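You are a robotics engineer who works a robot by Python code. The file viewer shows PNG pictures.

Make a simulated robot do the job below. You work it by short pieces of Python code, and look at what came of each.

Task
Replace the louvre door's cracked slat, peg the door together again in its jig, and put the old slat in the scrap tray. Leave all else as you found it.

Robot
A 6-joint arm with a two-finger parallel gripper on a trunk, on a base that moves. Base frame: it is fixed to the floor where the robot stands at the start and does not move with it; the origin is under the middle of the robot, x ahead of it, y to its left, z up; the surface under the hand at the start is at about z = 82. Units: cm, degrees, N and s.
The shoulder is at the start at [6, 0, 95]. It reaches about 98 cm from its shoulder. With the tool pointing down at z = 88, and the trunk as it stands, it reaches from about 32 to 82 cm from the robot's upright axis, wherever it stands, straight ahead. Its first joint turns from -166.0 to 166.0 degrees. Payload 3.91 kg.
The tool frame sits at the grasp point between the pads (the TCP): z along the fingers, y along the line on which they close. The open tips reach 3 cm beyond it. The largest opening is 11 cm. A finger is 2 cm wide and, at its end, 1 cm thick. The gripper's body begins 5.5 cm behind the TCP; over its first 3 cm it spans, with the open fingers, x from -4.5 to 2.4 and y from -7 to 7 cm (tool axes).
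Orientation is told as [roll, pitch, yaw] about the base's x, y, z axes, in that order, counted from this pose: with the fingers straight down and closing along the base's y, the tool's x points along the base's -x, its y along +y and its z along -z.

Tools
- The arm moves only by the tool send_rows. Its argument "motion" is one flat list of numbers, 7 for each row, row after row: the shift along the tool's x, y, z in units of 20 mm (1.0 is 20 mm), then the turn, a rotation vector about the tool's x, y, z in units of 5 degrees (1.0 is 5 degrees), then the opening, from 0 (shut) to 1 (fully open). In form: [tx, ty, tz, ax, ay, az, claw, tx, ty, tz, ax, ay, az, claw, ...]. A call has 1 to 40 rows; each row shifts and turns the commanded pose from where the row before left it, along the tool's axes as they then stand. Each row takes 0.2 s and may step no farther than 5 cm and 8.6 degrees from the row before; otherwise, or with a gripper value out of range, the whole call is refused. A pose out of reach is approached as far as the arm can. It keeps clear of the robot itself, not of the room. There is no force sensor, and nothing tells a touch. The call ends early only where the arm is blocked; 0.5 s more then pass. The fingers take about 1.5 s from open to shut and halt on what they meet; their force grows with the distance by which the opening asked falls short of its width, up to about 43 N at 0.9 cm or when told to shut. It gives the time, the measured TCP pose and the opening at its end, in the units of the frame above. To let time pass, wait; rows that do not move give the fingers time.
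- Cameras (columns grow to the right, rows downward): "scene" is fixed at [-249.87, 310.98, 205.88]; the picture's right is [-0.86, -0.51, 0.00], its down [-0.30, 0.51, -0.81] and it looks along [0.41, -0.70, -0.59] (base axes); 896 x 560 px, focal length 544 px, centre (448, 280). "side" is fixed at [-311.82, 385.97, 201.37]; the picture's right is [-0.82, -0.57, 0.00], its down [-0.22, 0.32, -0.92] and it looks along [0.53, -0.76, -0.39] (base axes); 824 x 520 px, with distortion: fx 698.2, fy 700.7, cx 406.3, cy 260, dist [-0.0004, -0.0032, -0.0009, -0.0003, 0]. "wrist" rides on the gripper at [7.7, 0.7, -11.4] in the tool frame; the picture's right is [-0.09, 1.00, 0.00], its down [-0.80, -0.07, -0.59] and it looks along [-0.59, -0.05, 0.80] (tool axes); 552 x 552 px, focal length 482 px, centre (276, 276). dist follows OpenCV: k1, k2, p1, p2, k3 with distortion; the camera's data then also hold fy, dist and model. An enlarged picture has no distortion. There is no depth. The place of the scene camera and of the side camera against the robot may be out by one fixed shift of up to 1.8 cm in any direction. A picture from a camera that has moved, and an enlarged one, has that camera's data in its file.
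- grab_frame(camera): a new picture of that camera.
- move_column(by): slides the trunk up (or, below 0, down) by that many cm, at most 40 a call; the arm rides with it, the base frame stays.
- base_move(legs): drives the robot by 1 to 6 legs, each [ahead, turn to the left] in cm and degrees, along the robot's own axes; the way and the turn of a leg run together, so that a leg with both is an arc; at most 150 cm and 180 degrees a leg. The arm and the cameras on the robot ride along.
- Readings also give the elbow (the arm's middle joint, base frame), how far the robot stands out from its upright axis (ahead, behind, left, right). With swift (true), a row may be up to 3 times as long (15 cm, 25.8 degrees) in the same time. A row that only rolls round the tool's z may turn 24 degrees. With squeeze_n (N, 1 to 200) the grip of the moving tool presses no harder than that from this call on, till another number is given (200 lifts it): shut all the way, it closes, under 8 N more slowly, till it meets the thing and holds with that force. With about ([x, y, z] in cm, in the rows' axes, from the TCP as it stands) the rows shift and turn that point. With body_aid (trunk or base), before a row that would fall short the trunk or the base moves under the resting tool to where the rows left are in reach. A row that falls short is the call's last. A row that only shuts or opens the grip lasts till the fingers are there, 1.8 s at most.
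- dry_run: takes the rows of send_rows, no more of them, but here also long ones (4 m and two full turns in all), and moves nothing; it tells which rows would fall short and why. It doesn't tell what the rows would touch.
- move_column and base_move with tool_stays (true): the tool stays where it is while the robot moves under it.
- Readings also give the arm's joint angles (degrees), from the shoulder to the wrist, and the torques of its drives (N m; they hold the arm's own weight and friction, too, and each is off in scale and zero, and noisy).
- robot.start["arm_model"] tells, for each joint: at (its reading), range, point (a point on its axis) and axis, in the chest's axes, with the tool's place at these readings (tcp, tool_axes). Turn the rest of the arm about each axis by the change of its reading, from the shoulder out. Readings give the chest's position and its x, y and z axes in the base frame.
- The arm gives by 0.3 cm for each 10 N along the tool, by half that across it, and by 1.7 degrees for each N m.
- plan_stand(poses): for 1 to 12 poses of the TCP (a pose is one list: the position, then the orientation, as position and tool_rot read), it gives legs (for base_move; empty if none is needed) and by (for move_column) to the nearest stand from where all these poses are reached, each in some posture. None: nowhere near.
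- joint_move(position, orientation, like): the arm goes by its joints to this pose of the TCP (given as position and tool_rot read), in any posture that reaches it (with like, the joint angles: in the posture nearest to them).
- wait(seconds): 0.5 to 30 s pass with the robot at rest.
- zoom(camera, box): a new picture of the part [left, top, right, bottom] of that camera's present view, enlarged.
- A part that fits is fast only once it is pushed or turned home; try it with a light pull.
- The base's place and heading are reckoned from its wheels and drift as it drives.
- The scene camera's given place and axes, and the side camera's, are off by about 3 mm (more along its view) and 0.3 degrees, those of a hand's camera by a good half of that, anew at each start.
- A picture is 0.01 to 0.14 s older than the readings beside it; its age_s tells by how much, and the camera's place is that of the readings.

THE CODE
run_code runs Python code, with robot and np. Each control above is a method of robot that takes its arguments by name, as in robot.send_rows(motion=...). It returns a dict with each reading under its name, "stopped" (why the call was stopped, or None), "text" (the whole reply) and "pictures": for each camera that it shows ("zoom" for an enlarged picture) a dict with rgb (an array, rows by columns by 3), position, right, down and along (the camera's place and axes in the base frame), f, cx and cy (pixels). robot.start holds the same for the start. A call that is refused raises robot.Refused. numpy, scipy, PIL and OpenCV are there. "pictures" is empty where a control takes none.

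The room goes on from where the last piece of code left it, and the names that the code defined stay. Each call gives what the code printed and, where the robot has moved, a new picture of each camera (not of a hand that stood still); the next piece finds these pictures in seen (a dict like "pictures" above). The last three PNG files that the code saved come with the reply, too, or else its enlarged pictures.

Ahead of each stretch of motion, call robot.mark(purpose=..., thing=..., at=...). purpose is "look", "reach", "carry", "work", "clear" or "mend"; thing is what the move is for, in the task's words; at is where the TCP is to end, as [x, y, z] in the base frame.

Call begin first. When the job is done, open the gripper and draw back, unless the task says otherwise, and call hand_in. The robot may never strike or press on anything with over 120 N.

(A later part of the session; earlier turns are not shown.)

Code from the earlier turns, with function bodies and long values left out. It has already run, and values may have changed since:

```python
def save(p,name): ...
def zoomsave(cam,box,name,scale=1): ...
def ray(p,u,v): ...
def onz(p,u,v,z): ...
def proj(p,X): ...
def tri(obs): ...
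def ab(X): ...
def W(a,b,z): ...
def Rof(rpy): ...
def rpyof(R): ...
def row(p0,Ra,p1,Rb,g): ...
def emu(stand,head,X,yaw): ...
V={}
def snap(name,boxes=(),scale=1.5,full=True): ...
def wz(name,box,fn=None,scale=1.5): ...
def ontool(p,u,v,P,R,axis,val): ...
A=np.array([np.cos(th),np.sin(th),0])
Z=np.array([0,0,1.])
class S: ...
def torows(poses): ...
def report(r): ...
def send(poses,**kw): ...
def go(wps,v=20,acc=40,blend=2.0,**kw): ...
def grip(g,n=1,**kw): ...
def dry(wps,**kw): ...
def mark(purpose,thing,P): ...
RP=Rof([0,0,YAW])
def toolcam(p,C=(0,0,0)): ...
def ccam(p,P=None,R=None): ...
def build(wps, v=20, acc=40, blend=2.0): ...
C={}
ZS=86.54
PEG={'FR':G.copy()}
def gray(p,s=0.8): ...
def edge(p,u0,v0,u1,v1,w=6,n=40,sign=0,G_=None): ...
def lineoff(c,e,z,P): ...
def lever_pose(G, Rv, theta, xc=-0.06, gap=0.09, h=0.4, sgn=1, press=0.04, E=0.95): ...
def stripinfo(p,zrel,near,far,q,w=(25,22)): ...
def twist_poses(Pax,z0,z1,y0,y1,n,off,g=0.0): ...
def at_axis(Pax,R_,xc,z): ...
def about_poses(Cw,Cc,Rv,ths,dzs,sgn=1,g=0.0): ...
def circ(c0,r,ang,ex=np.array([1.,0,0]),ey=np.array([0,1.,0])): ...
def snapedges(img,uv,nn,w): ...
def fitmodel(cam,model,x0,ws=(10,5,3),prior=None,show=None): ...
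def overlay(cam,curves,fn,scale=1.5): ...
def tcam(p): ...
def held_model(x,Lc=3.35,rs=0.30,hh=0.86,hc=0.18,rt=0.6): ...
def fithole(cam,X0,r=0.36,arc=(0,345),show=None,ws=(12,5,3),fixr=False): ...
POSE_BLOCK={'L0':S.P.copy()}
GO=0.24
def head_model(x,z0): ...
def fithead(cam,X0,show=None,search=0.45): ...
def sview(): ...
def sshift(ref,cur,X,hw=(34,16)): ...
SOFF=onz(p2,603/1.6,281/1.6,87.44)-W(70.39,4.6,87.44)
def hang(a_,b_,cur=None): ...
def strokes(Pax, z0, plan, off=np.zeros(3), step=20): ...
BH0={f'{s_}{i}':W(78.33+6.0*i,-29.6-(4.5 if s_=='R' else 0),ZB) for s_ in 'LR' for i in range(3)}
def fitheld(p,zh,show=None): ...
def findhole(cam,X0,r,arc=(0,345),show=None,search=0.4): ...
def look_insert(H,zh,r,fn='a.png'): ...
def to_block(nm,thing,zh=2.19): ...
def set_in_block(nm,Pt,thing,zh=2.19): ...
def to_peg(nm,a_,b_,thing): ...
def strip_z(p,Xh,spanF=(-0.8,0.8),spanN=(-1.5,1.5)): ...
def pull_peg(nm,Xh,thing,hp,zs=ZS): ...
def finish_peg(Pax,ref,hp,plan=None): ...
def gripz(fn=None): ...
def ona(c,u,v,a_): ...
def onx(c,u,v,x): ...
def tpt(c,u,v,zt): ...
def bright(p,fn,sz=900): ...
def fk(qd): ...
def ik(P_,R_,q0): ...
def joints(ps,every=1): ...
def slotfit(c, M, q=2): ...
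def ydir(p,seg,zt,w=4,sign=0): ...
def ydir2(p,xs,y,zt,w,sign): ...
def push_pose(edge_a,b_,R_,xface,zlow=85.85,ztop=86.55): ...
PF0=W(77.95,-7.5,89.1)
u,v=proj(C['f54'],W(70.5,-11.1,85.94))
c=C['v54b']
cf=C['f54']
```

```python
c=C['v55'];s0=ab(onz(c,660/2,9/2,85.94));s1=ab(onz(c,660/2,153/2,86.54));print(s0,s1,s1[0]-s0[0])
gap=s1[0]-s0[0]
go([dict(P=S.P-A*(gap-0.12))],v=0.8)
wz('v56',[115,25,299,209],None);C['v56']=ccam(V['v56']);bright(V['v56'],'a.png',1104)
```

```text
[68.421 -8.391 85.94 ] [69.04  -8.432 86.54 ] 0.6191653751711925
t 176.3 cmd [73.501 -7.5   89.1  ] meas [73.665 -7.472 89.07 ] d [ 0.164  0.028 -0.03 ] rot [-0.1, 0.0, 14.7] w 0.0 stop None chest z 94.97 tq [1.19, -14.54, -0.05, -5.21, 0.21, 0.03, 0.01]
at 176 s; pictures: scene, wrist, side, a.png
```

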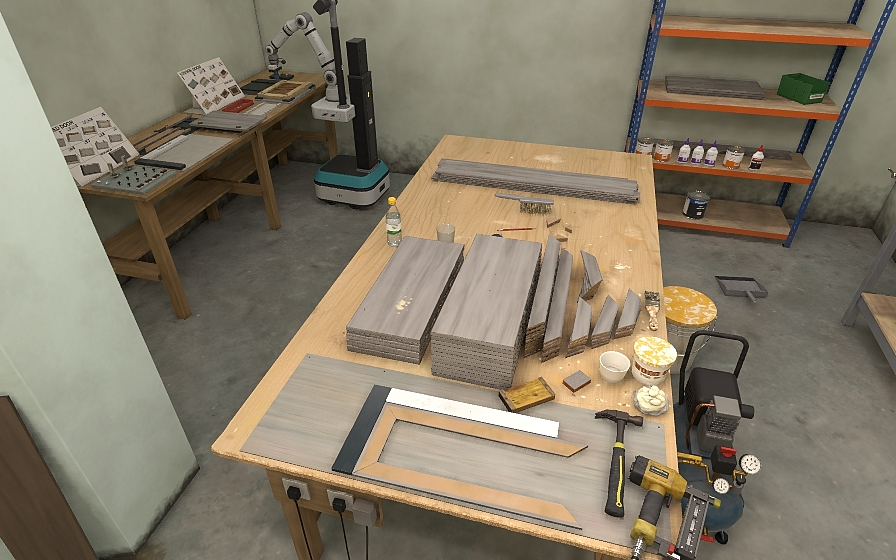

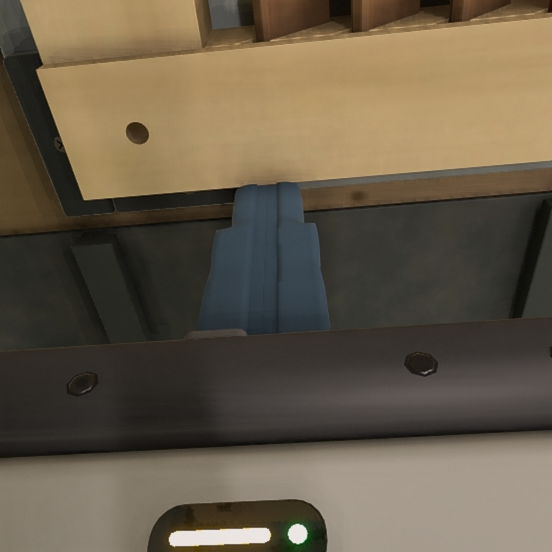

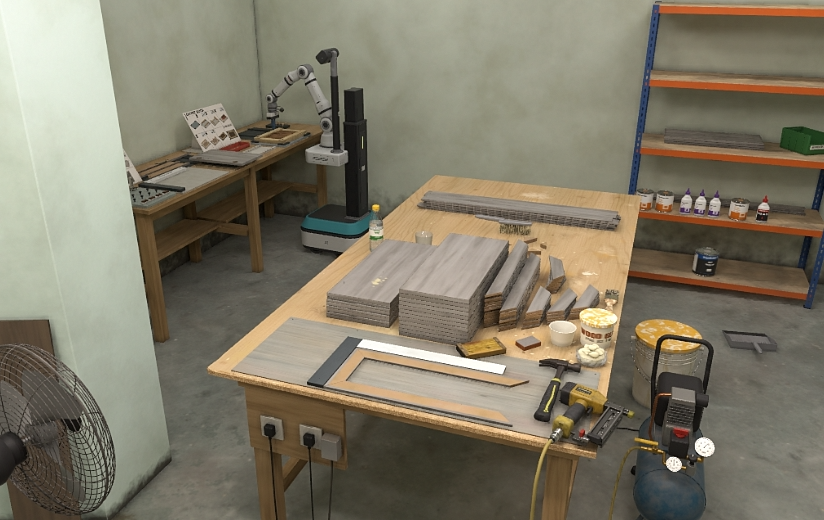

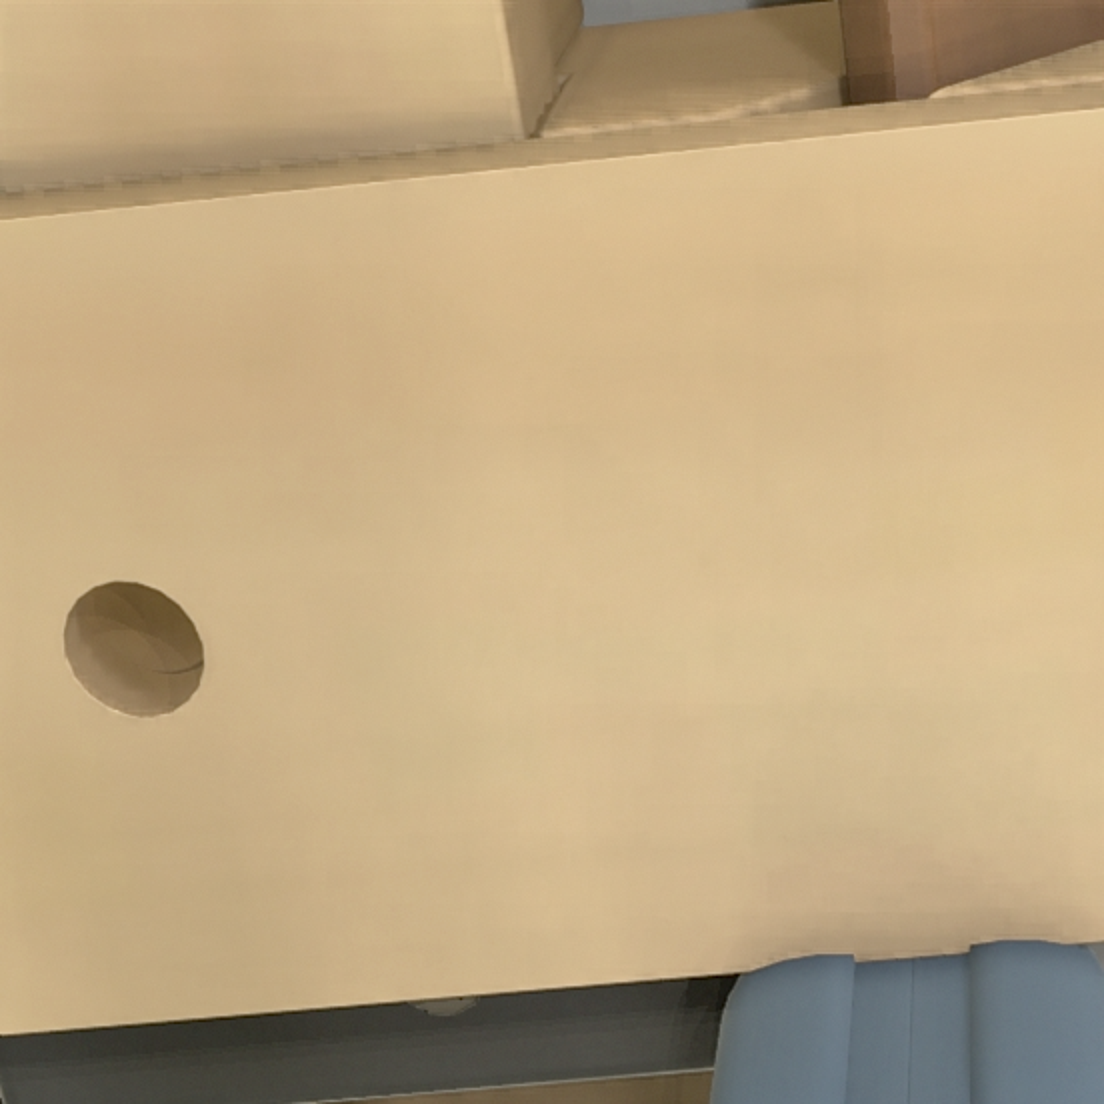

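```python
import inspect
print(S.P, ab(S.P), S.g)
print(POSE_BLOCK, BH0)
```

```text
[72.988 11.461 89.1  ] [73.501 -7.5   89.1  ] 0.0
{'L0': array([83.356, -8.738, 88.002]), 'R0': array([ 84.626, -13.012,  88.54 ]), 'L1': array([89.101, -7.152, 88.54 ]), 'R1': array([ 90.345, -11.564,  88.54 ])} {'L0': array([83.285, -8.682, 84.   ]), 'L1': array([89.087, -7.154, 84.   ]), 'L2': array([94.889, -5.626, 84.   ]), 'R0': array([ 84.431, -13.033,  84.   ]), 'R1': array([ 90.233, -11.506,  84.   ]), 'R2': array([96.035, -9.978, 84.   ])}
at 176 s; pictures: none, as the robot has not moved
```

```python
print(PEG, {k:ab(v) for k,v in PEG.items()})
print({k:ab(v) for k,v in POSE_BLOCK.items()})
p=robot.grab_frame(camera='wrist')['pictures']['wrist'];bright(p,'a.png',800)
zoomsave('scene',[245,70,325,120],'b.png',1)
```

```text
{'FR': array([70.93 ,  7.175, 89.63 ]), 'FM': array([66.917, 22.302, 89.63 ]), 'NM': array([47.769, 17.27 , 89.53 ]), 'NR': array([51.75 ,  1.957, 89.68 ])} {'FR': array([ 70.419, -11.121,  89.63 ]), 'FM': array([70.39,  4.53, 89.63]), 'NM': array([50.592,  4.539, 89.53 ]), 'NR': array([ 50.543, -11.283,  89.68 ])}
{'L0': array([ 78.384, -29.673,  88.002]), 'R0': array([ 78.525, -34.129,  88.54 ]), 'L1': array([ 84.344, -29.602,  88.54 ]), 'R1': array([ 84.424, -34.185,  88.54 ])}
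at 176 s; pictures: a.png, b.png
```

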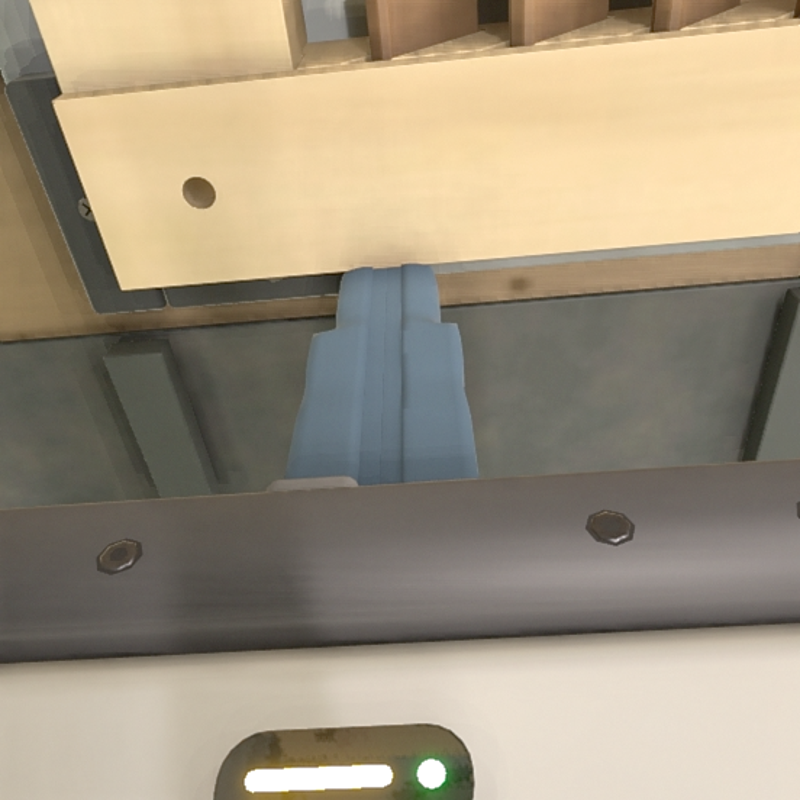

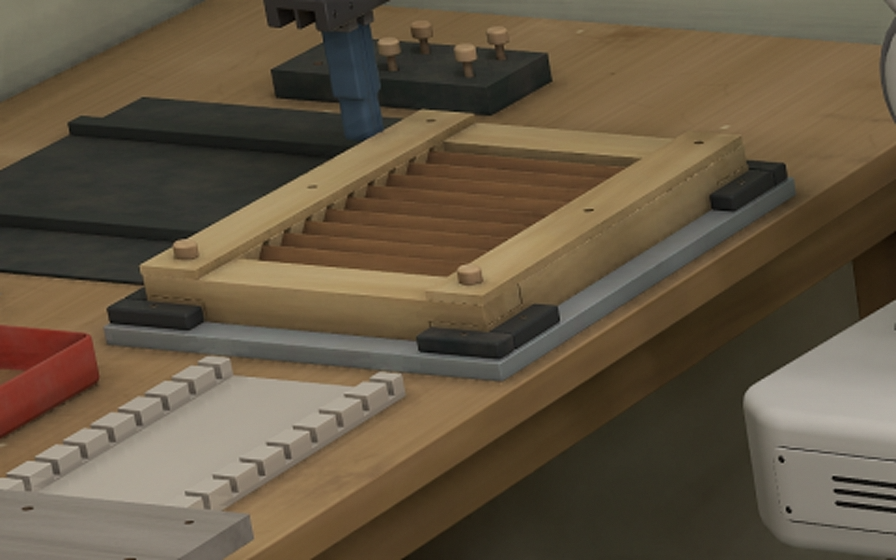

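```python
ZH=86.15
def see_parked(T):
    p=wz('h',[206,110,344,248]);sh=[];cw=ccam(p);Xh,rms=fithead(cw,np.r_[T[:2],ZH],sh);print('head',ab(Xh),round(rms,2));overlay(cw,sh,'a.png',1.1)
    return Xh
mark('clear','far cover strip',W(74.0,-7.5,90.5))
T=W(78.45,-34.12,90.15)
go([dict(P=W(74.0,-7.5,89.4),v=5,blend=0.3),dict(P=W(74.3,-8.5,92.0),v=14,blend=1.5),dict(P=W(78.2,-33.0,92.2),g=GO,blend=1.8),dict(P=T,v=7)],v=22,acc=25,squeeze_n=200) if False else None
ps=build([dict(P=W(74.0,-7.5,89.4),v=5,blend=0.3),dict(P=W(74.3,-8.5,92.0),v=14,blend=1.5),dict(P=W(78.2,-33.0,92.2),g=GO,blend=1.8),dict(P=T,v=7)],22,25,2.0)
for q in ps: print(ab(q[0]).round(2),q[2])
mark('reach','peg for the far middle hole',np.r_[T[:2],88.4])
send(ps,squeeze_n=200)
Xh=see_parked(T)
```

```text
[73.98 -7.54 89.49] 0.0
[74.17 -8.08 90.88] 0.0
[74.5  -9.76 92.01] 0.24
[ 75.04 -13.14  92.04] 0.24
[ 75.7  -17.3   92.07] 0.24
[ 76.37 -21.53  92.11] 0.24
[ 77.04 -25.72  92.14] 0.24
[ 77.59 -29.19  92.17] 0.24
[ 77.99 -31.7   92.16] 0.24
[ 78.22 -33.01  91.64] 0.24
[ 78.38 -33.8   90.73] 0.24
[ 78.45 -34.12  90.15] 0.24
t 179.2 cmd [ 78.45 -34.12  90.15] meas [ 78.573 -34.078  90.16 ] d [0.123 0.042 0.01 ] rot [0.1, -0.1, 14.7] w 2.62 stop None chest z 94.98 tq [1.13, -19.27, 0.13, -5.51, 0.1, -0.03, 0.03]
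head [ 78.383 -34.173  86.15 ] 0.45
at 179 s; pictures: scene, wrist, side, a.png
```

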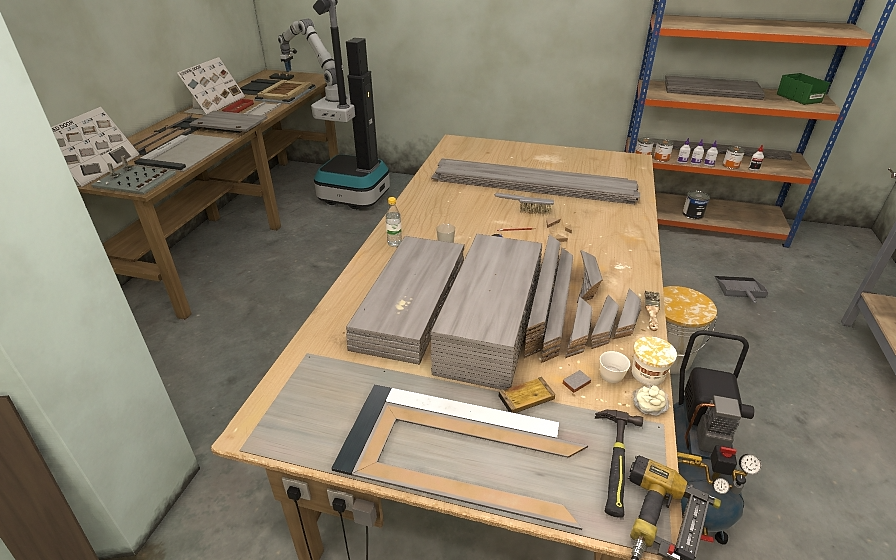

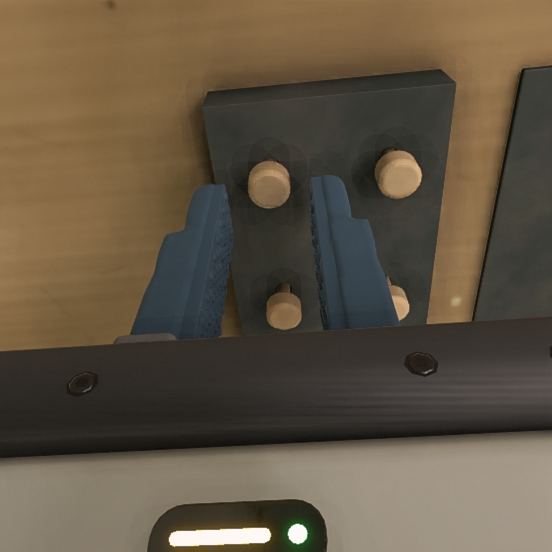

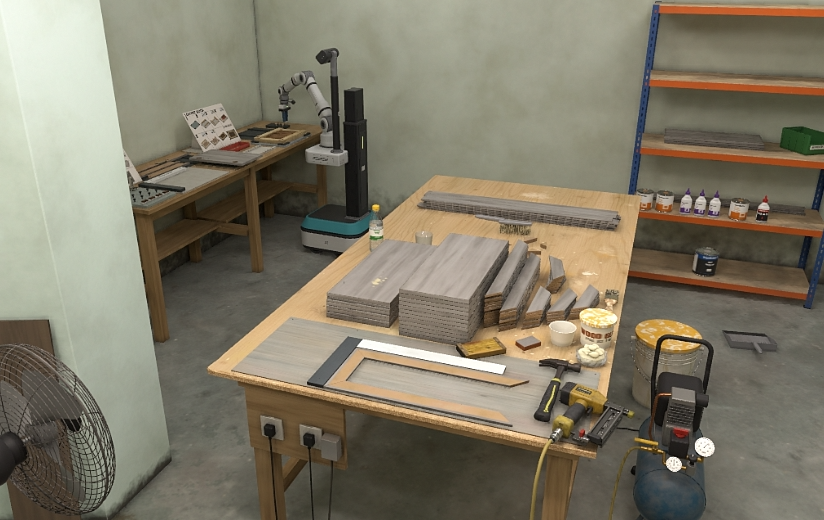

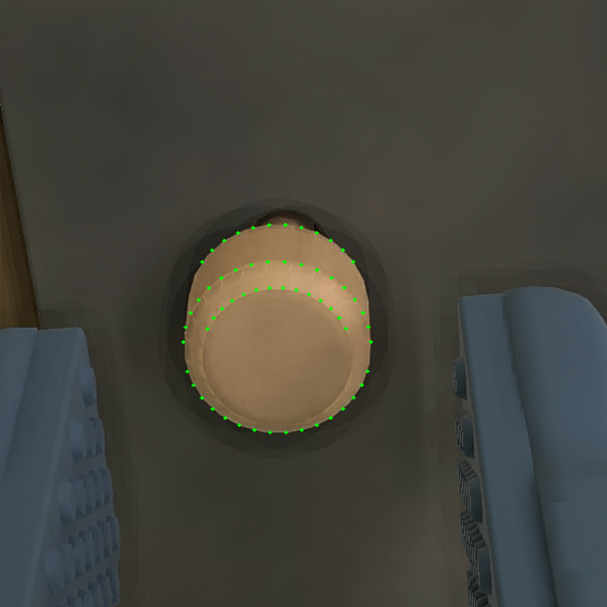

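```python
def take_parked(Xh,thing,zh=2.2):
    G=np.r_[Xh[:2],ZH+zh]
    mark('reach',thing,G)
    go([dict(P=G+[0,0,1.0],v=4),dict(P=G,v=4)],blend=0.5)
    p=wz('h',[206,140,344,278]);sh=[];cw=ccam(p);X2,rms=fithead(cw,np.r_[G[:2],ZH],sh,0.3);o=S.R.T@(X2-S.P);print('head',ab(X2),rms,o);overlay(cw,sh,'b.png',0.9)
    assert np.abs(o[:2]).max()<0.2
    Pax=np.r_[X2[:2],G[2]]
    send([(Pax,RP,0.0)]*3)
    assert 1.2<S.last['width']<1.5, S.last['width']
    return Pax
def to_door(H,thing,zh=2.2):
    zt=ZS+zh+3.7;T=np.r_[H[:2],zt+1.0];P0_=S.P.copy()
    mark('carry',thing,np.r_[H[:2],ZS+0.9+zh])
    go([dict(P=np.r_[P0_[:2],90.6],v=7,blend=0.2),dict(P=np.r_[P0_[:2],94.8],blend=1.9,v=15),dict(P=np.r_[T[:2],95.2],blend=1.4),dict(P=T,v=6)],v=22,acc=25)
    return look_insert(np.r_[H[:2],ZS],zh,0.34)
Pax=take_parked(Xh,'peg for the far middle hole')
gripz('c.png')
Hh,Pt=to_door(W(70.40,4.55,ZS),'peg, to the far middle hole')
```

```text
t 180.1 cmd [ 78.383 -34.173  88.35 ] meas [ 78.635 -34.156  88.47 ] d [0.252 0.017 0.12 ] rot [0.1, 0.0, 14.6] w 2.62 stop None chest z 94.97 tq [1.35, -19.04, 0.0, -5.69, 0.2, -0.01, -0.01]
head [ 78.325 -34.184  86.15 ] 1.0436669421248888 [ 0.058 -0.011  2.2  ]
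t 181.3 cmd [ 78.325 -34.184  88.35 ] meas [ 78.664 -34.164  88.52 ] d [0.339 0.02  0.17 ] rot [0.1, 0.0, 14.6] w 1.31 stop None chest z 94.97 tq [1.24, -19.45, -0.08, -5.71, 0.19, 0.09, 0.03]
head x,y at zh 2.19 [ 0.05  -0.004] 1.22
t 185.1 cmd [70.4   4.55 93.44] meas [70.724  4.647 93.35 ] d [ 0.324  0.097 -0.09 ] rot [0.0, 0.0, 14.6] w 0.0 stop None chest z 94.97 tq [1.52, -13.21, 0.12, -5.6, 0.35, 0.07, -0.01]
held [ 0.164 -0.065 -0.024 -0.018] tip [ 0.077 -0.13   0.   ] 1.56 hole [70.374  4.598 86.54 ] 0.1 corr [0.051 0.179]
at 185 s; pictures: scene, wrist, side, b.png, c.png, a.png
```

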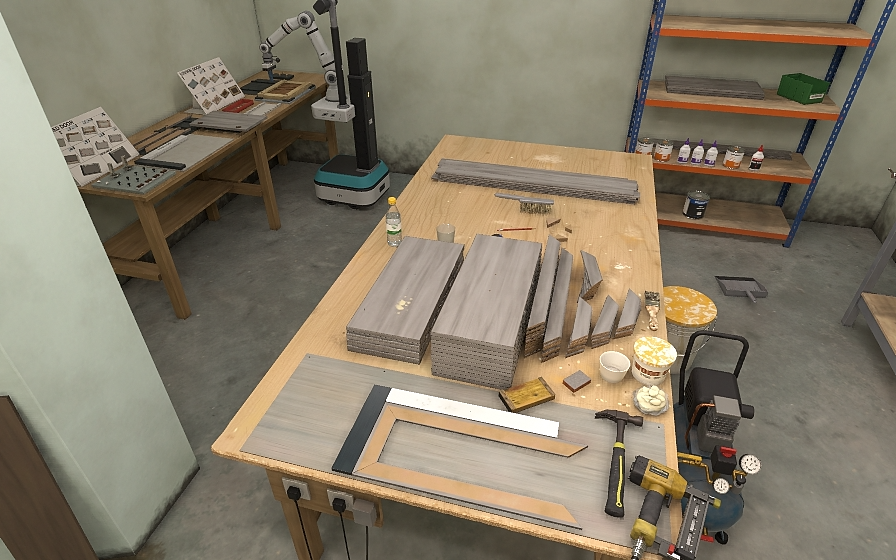

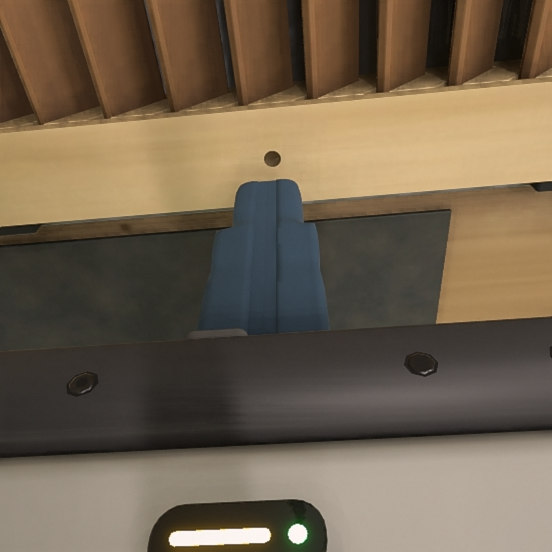

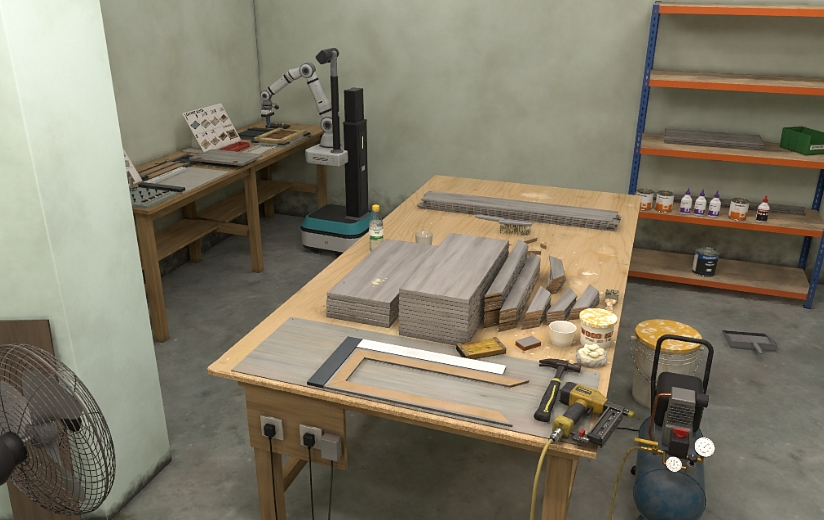

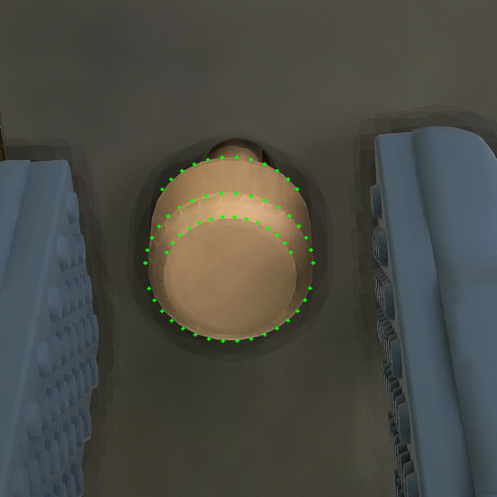

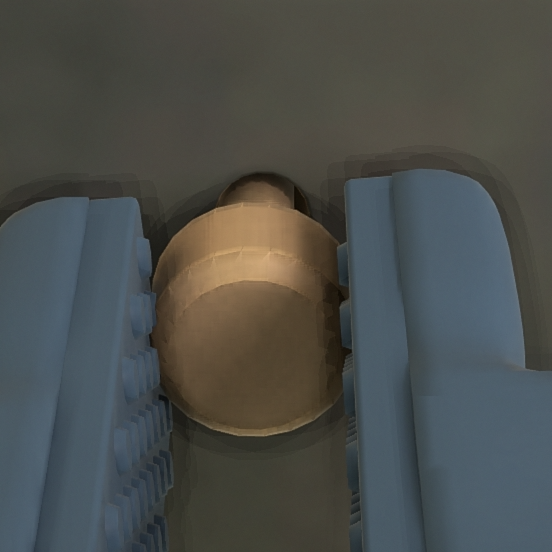

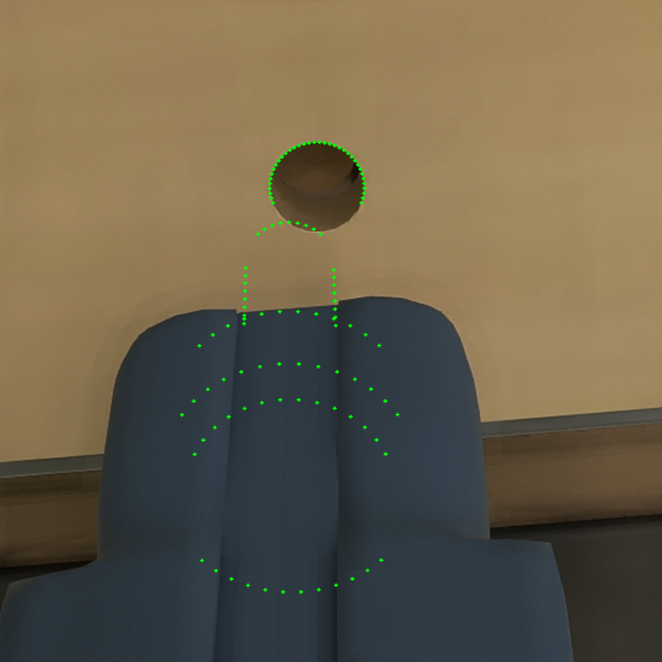

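```python
zoomsave('scene',[245,70,325,120],'a.png',1.2)
zoomsave('scene',[255,66,295,91],'b.png',1.2)
zoomsave('side',[255,118,310,152],'c.png',1.2)
print(S.last['text'])
```

```text
t: 185.1
position: [67.21, 22.5, 93.35]
tool_rot: [0.0, 0.0, 14.6]
width: 0.0
joint angles: [-13.8, 15.8, 0.0, 110.0, 0.0, 54.2, 10.6]
joint torques: [1.52, -13.21, 0.12, -5.6, 0.35, 0.07, -0.01]
elbow: [38.27, 8.56, 132.56]
joints allow a turn about the tool's z of: [160.0, -180.0]
trunk travel left (down, up): [-37.5, 23.5]
robot x, y, heading: [18.79, 1.1, 11.5]
stands out: [56.7, 26.0, 26.3, 26.3]
chest position: [19.02, 1.39, 94.97]
chest axes: [[0.9799, 0.1996, -0.0002], [-0.1996, 0.9799, -0.0001], [0.0002, 0.0001, 1.0]]
at 185 s; pictures: a.png, b.png, c.png
```

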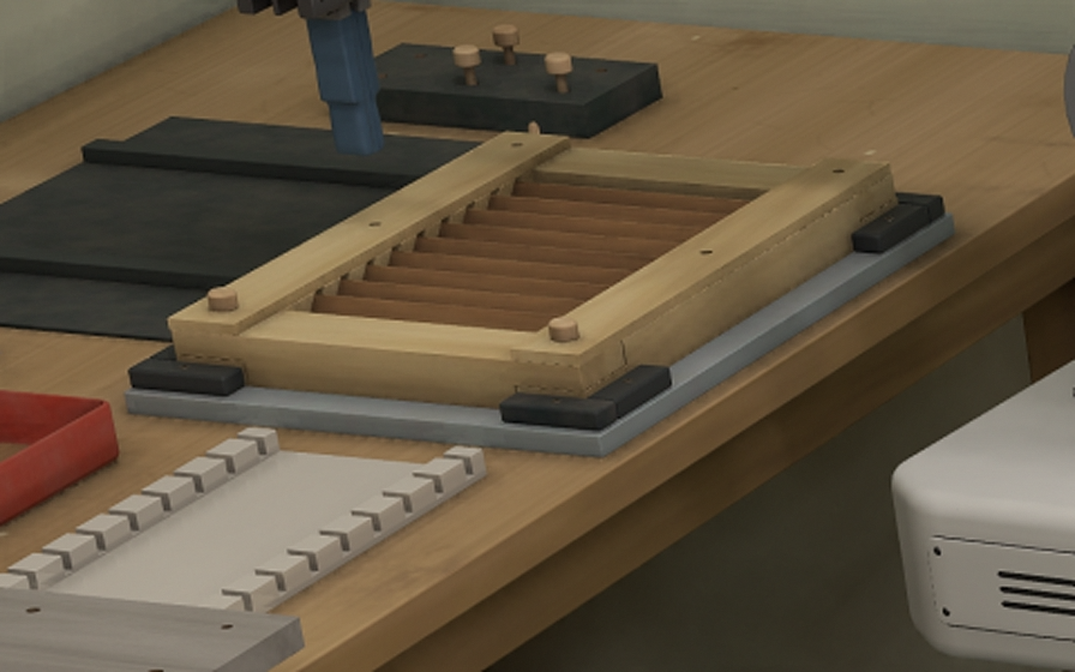

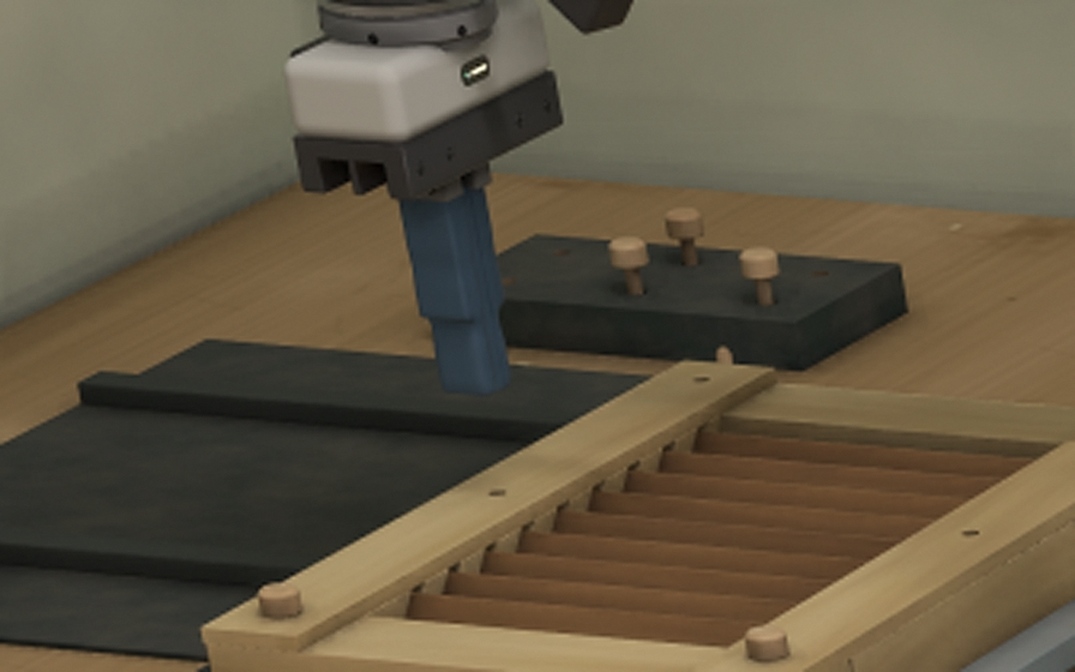

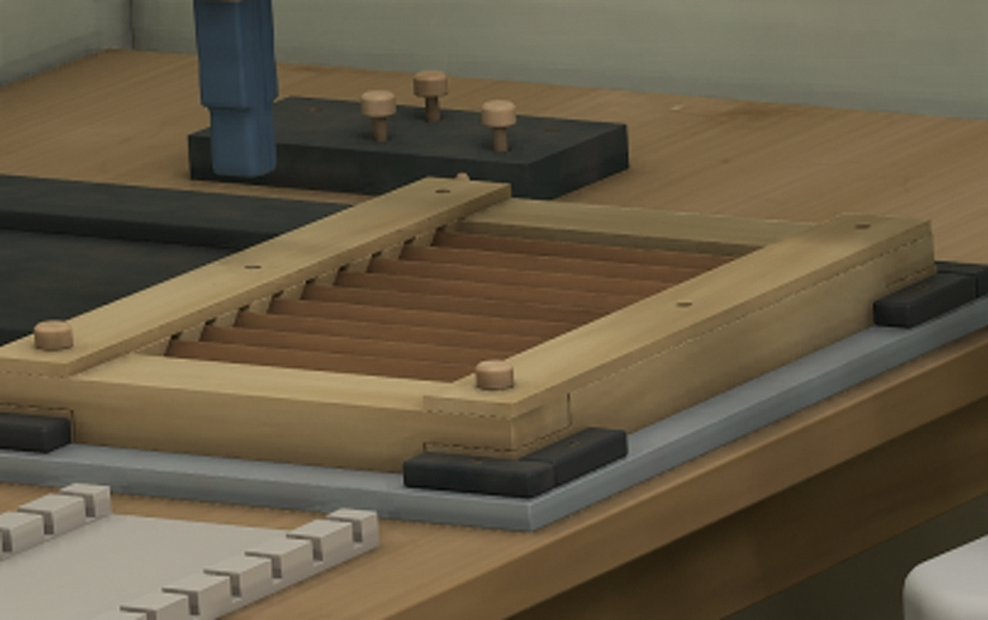

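```python
ps_=zoomsave('scene',[272,74,292,86],'a.png',1.0)
pd_=zoomsave('side',[272,122,292,134],'b.png',1.0)
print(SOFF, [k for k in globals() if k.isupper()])
# free-z fit of the last pictures before and after the grasp
for nm in ['h','g']:
    c=tcam(V[nm]);sh=[]
    x,rms=fitmodel(c,lambda x:held_model(np.r_[x[:3],0,0],3.315,.296,0.862,0.15,0.6)[:4]+([circ(np.r_[x[:2],x[2]+0.15],.75,np.linspace(-80,90,18)),circ(np.r_[x[:2],x[2]+0.15],.75,np.linspace(110,260,16))] if nm=='h' else []),[0.06,0,2.2],ws=(8,4,3,3),show=sh)
    print(nm,x,rms)
```

```text
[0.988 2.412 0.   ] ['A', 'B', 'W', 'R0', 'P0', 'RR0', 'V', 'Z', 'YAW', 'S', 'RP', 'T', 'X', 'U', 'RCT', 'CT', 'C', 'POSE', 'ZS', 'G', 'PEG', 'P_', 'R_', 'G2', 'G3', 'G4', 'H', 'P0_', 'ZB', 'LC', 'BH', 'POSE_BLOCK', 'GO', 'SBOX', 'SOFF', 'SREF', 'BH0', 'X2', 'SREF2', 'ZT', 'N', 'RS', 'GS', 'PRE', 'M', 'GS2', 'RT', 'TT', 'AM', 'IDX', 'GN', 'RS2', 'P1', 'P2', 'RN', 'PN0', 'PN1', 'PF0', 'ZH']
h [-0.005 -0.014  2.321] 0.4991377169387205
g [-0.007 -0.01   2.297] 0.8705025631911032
at 185 s; pictures: a.png, b.png
```

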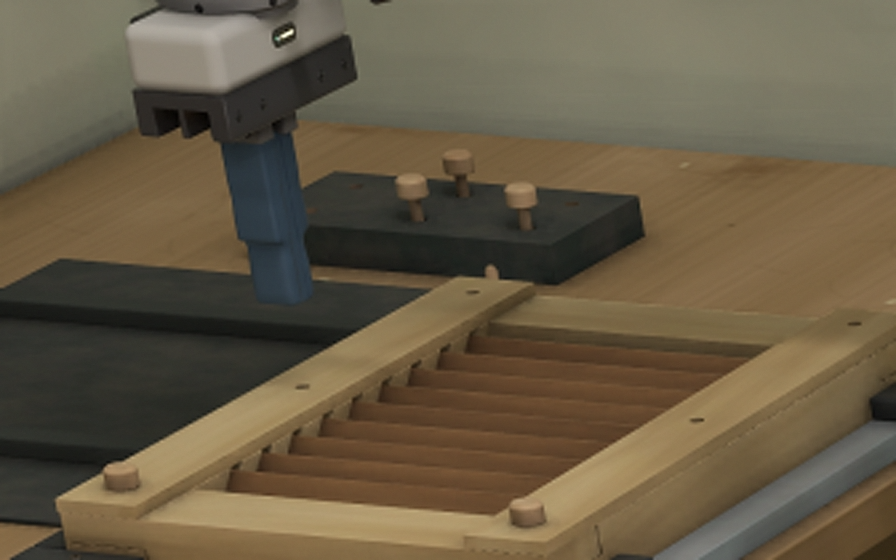

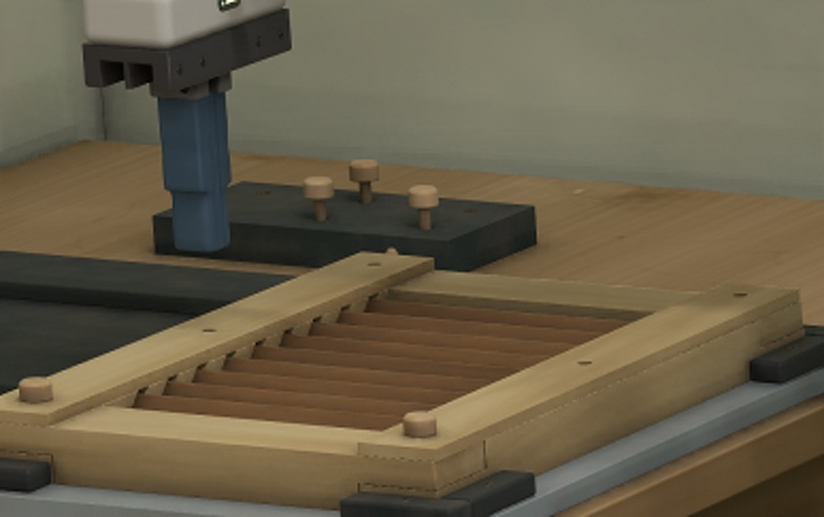

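```python
for cam,tip,hole,l0 in [(ps_,(491.5,265.5),(473,292.3),(527,228)),(pd_,(391.5,248),(374.5,264.5),(425,228))]:
    Hh_=onz(cam,*hole,ZS);off=Hh_-W(70.42,-11.1,ZS)
    print('L0',ab(onz(cam,*l0,84)-off))
    for z in (85.7,86.2,86.7,87.2,87.7,83):
        print(z,ab(onz(cam,*tip,z)-off))
print(list(V.keys()))
```

```text
L0 [ 78.419 -29.633  84.   ]
85.7 [ 73.477 -17.973  85.7  ]
86.2 [ 72.488 -16.391  86.2  ]
86.7 [ 71.499 -14.809  86.7  ]
87.2 [ 70.509 -13.226  87.2  ]
87.7 [ 69.52  -11.644  87.7  ]
83 [ 78.82  -26.518  83.   ]
L0 [ 78.618 -30.192  84.   ]
85.7 [ 73.631 -18.277  85.7  ]
86.2 [ 72.41 -16.21  86.2 ]
86.7 [ 71.19  -14.143  86.7  ]
87.2 [ 69.969 -12.075  87.2  ]
87.7 [ 68.749 -10.008  87.7  ]
83 [ 80.221 -29.44   83.   ]
['v1', 'v1a', 'v1b', 'v1c', 'v2', 'v2a', 'v2b', 'v2c', 'v2d', 'v3', 'v3full', 'v4', 'v5', 'v6', 'v7', 'v8', 'v8b', 'v8c', 'v9', 'v10', 'v10b', 'v11', 'v12', 'v13', 'v14', 'v15', 'v16', 'v17', 'v18', 'v19', 'v20', 'v21', 'v22', 'v23', 'v24', 'v25', 'v25f', 's1', 's2', 's3', 's4', 'v26', 'v27', 'v28', 'li', 'f_NM', 'h', 'f_NR', 'v30', 'v31', 'v32', 'g', 'v33', 'f34', 'v34', 'f35', 'v35', 'v36', 'f37', 'v37', 'v37b', 'f38', 'v38', 'v39', 'v40', 'v41', 'v42', 'f43', 'f44', 'v44', 'v45', 'v46', 'v46b', 'v46c', 'v47', 'v48', 'v49', 'v50', 'f51', 'v51', 'v52', 'v52b', 'v53', 'v53b', 'f54', 'v54', 'v54b', 'v55', 'v55b', 'v56']
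at 185 s; pictures: none, as the robot has not moved
```

```python
def to_parked(a_,b_,thing,zup=92.5):
    T=W(a_,b_,90.0)
    mark('reach',thing,np.r_[T[:2],ZH+1.7])
    wps=[dict(P=np.r_[T[:2],92.2],g=GO,blend=1.9),dict(P=T,v=7)]
    if S.P[2]<zup-0.3: wps=[dict(P=np.r_[S.P[:2],zup],v=12,blend=min(1.2,(zup-S.P[2])*0.7))]+wps
    go(wps,v=22,acc=25)
    return see_parked(T)
def headfree(p,x0,open_=True,show=None):
    c=tcam(p)
    return fitmodel(c,lambda x:held_model(np.r_[x[:3],0,0],3.315,.296,0.862,0.15,0.6)[:4]+([circ(np.r_[x[:2],x[2]+0.15],.75,np.linspace(-80,90,18)),circ(np.r_[x[:2],x[2]+0.15],.75,np.linspace(110,260,16))] if open_ else []),x0,ws=(8,4,3,3),show=show)
Xh=to_parked(78.33,-29.65,'peg for the far middle hole')
V['f60']=robot.grab_frame(camera='wrist')['pictures']['wrist'];C['f60']=ccam(V['f60'])
```

```text
t 188.2 cmd [ 78.33 -29.65  90.  ] meas [ 78.588 -29.583  90.01 ] d [0.258 0.067 0.01 ] rot [0.1, 0.0, 14.7] w 2.59 stop None chest z 94.98 tq [1.25, -18.78, -0.03, -5.56, 0.16, 0.0, 0.03]
head [ 78.305 -29.686  86.15 ] 0.54
at 188 s; pictures: scene, wrist, side, a.png
```

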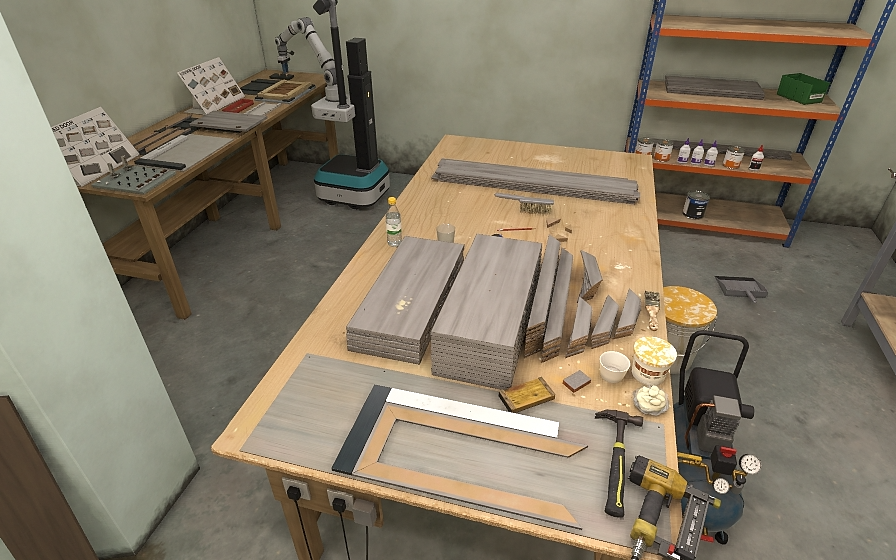

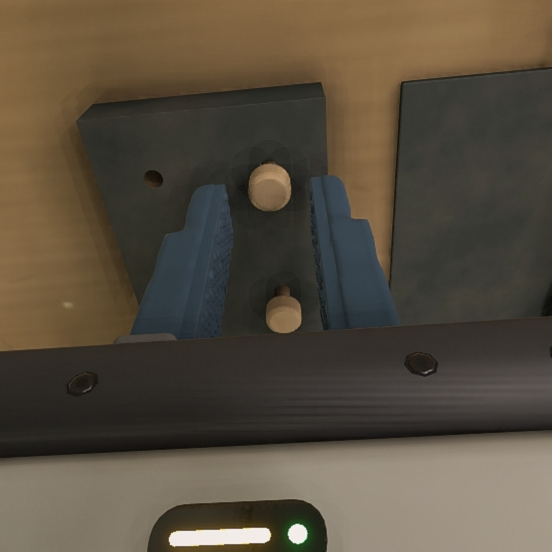

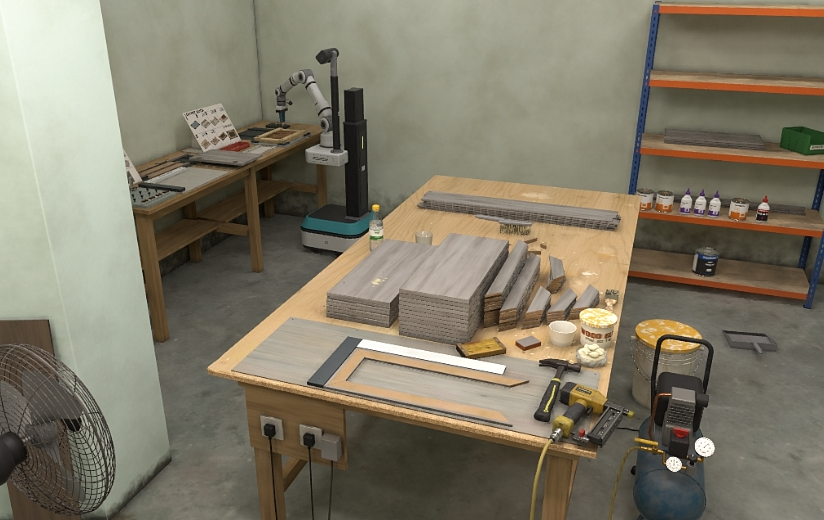

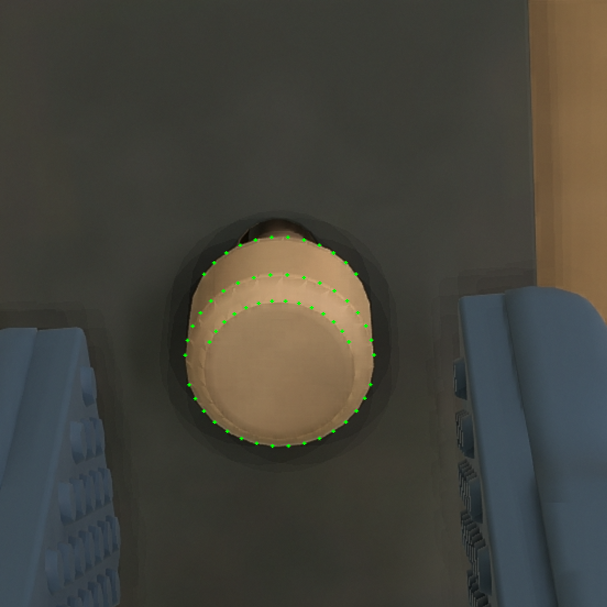

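```python
def take_parked(Xh,thing,zh=1.62):
    G=np.r_[Xh[:2],ZH+zh]
    mark('reach',thing,G)
    go([dict(P=G+[0,0,1.0],v=4),dict(P=G,v=4)],blend=0.5)
    p=wz('h',[206,150,344,288]);sh=[];cw=ccam(p);X2,rms=fithead(cw,np.r_[G[:2],ZH],None,0.3);o=S.R.T@(X2-S.P)
    x,rms2=headfree(p,o,True,sh);print('head',ab(X2),rms,o,'free',x,rms2);overlay(cw,sh,'b.png',0.9)
    assert np.abs(x[:2]).max()<0.2 and x[2]<1.95
    send([(S.P.copy(),RP,0.0)]*3) if np.abs(x[1])<0.04 else send([(S.P+S.R@[0,x[1],0],RP,0.0)]*3)
    p=wz('g',[215,160,335,280]);sh=[];x,rms=headfree(p,[x[0],0,x[2]],False,sh);print('held',x,rms);overlay(tcam(p),sh,'c.png',1.0)
    assert 1.2<S.last['width']<1.5, S.last['width']
    return x
xg=take_parked(Xh,'peg for the far middle hole')
```

```text
t 189.5 cmd [ 78.305 -29.686  87.77 ] meas [ 78.542 -29.913  87.66 ] d [ 0.237 -0.227 -0.11 ] rot [0.0, 0.0, 14.7] w 2.59 stop None chest z 94.98 tq [1.26, -18.96, -0.18, -5.52, 0.24, 0.07, 0.03]
head [ 78.33  -29.437  86.15 ] 0.6229400851941822 [-0.025  0.249  1.62 ] free [-0.02   0.249  1.614] 0.5284830906794415
Traceback (most recent call last):
  File "code93", line 13, in <module>
    xg=take_parked(Xh,'peg for the far middle hole')
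  File "code93", line 8, in take_parked
    assert np.abs(x[:2]).max()<0.2 and x[2]<1.95
           ^^^^^^^^^^^^^^^^^^^^^^^^^^^^^^^^^^^^^
AssertionError
at 190 s; pictures: scene, wrist, side, b.png
```

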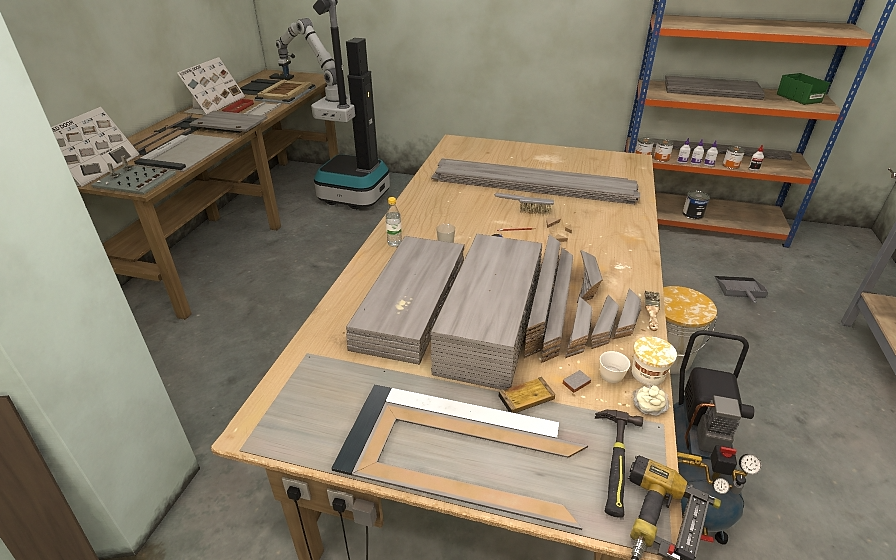

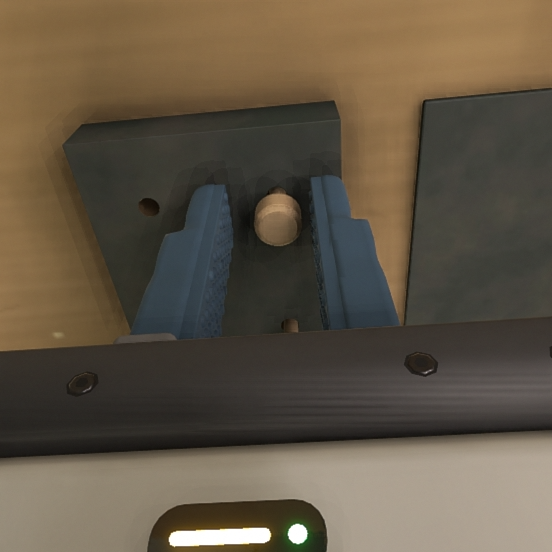

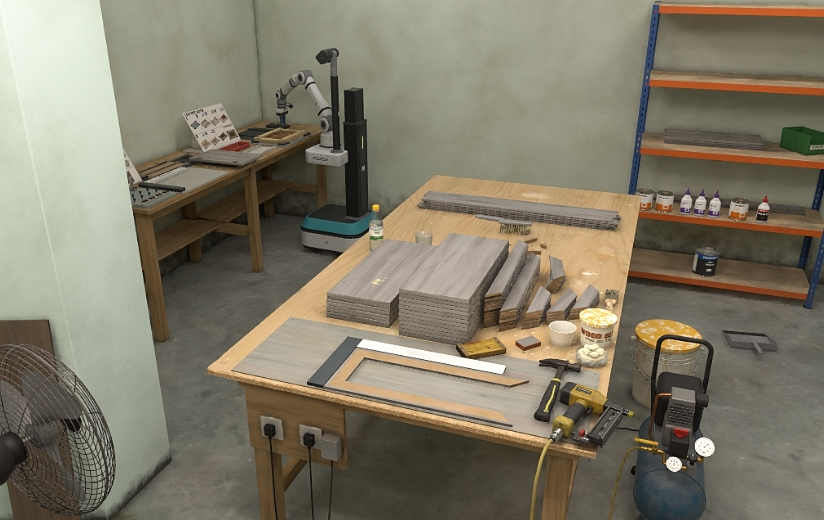

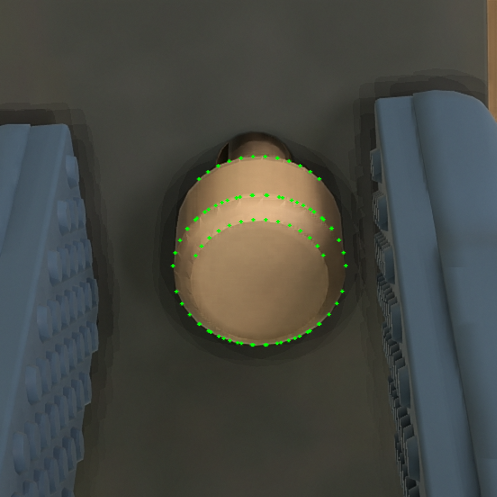

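```python
Pc=S.P+S.R@[0,0.16,0]
send([(Pc,RP,GO)])
p=wz('h',[206,150,344,288]);sh=[];x,rms2=headfree(p,[-0.02,0.09,1.62],True,sh)
cw=ccam(p);X2,rms=fithead(cw,np.r_[S.P[:2],ZH],None,0.3);o=S.R.T@(X2-S.P);print(o,x,rms2)
if abs(o[1])<0.13:
    send([(S.P.copy(),RP,0.0)]*3)
    p=wz('g',[215,160,335,280]);sh=[];x,rms=headfree(p,[o[0],0,1.62],False,sh);print('held',x,rms);overlay(tcam(p),sh,'c.png',1.0)
```

```text
t 190.1 cmd [ 78.305 -29.526  87.77 ] meas [ 78.442 -29.587  87.74 ] d [ 0.137 -0.06  -0.03 ] rot [0.0, 0.0, 14.6] w 2.59 stop None chest z 94.97 tq [0.9, -18.6, 0.04, -5.33, 0.22, 0.0, 0.06]
[-0.035  0.061  1.62 ] [-0.059  0.058  1.668] 0.5246360043191914
t 191.3 cmd [ 78.305 -29.526  87.77 ] meas [ 78.457 -29.57   87.7  ] d [ 0.152 -0.044 -0.07 ] rot [0.0, 0.0, 14.6] w 1.36 stop None chest z 94.97 tq [1.26, -18.63, -0.09, -5.64, 0.22, 0.12, 0.03]
held [-0.046 -0.01   1.617] 0.7739480249532397
at 191 s; pictures: scene, wrist, side, c.png
```

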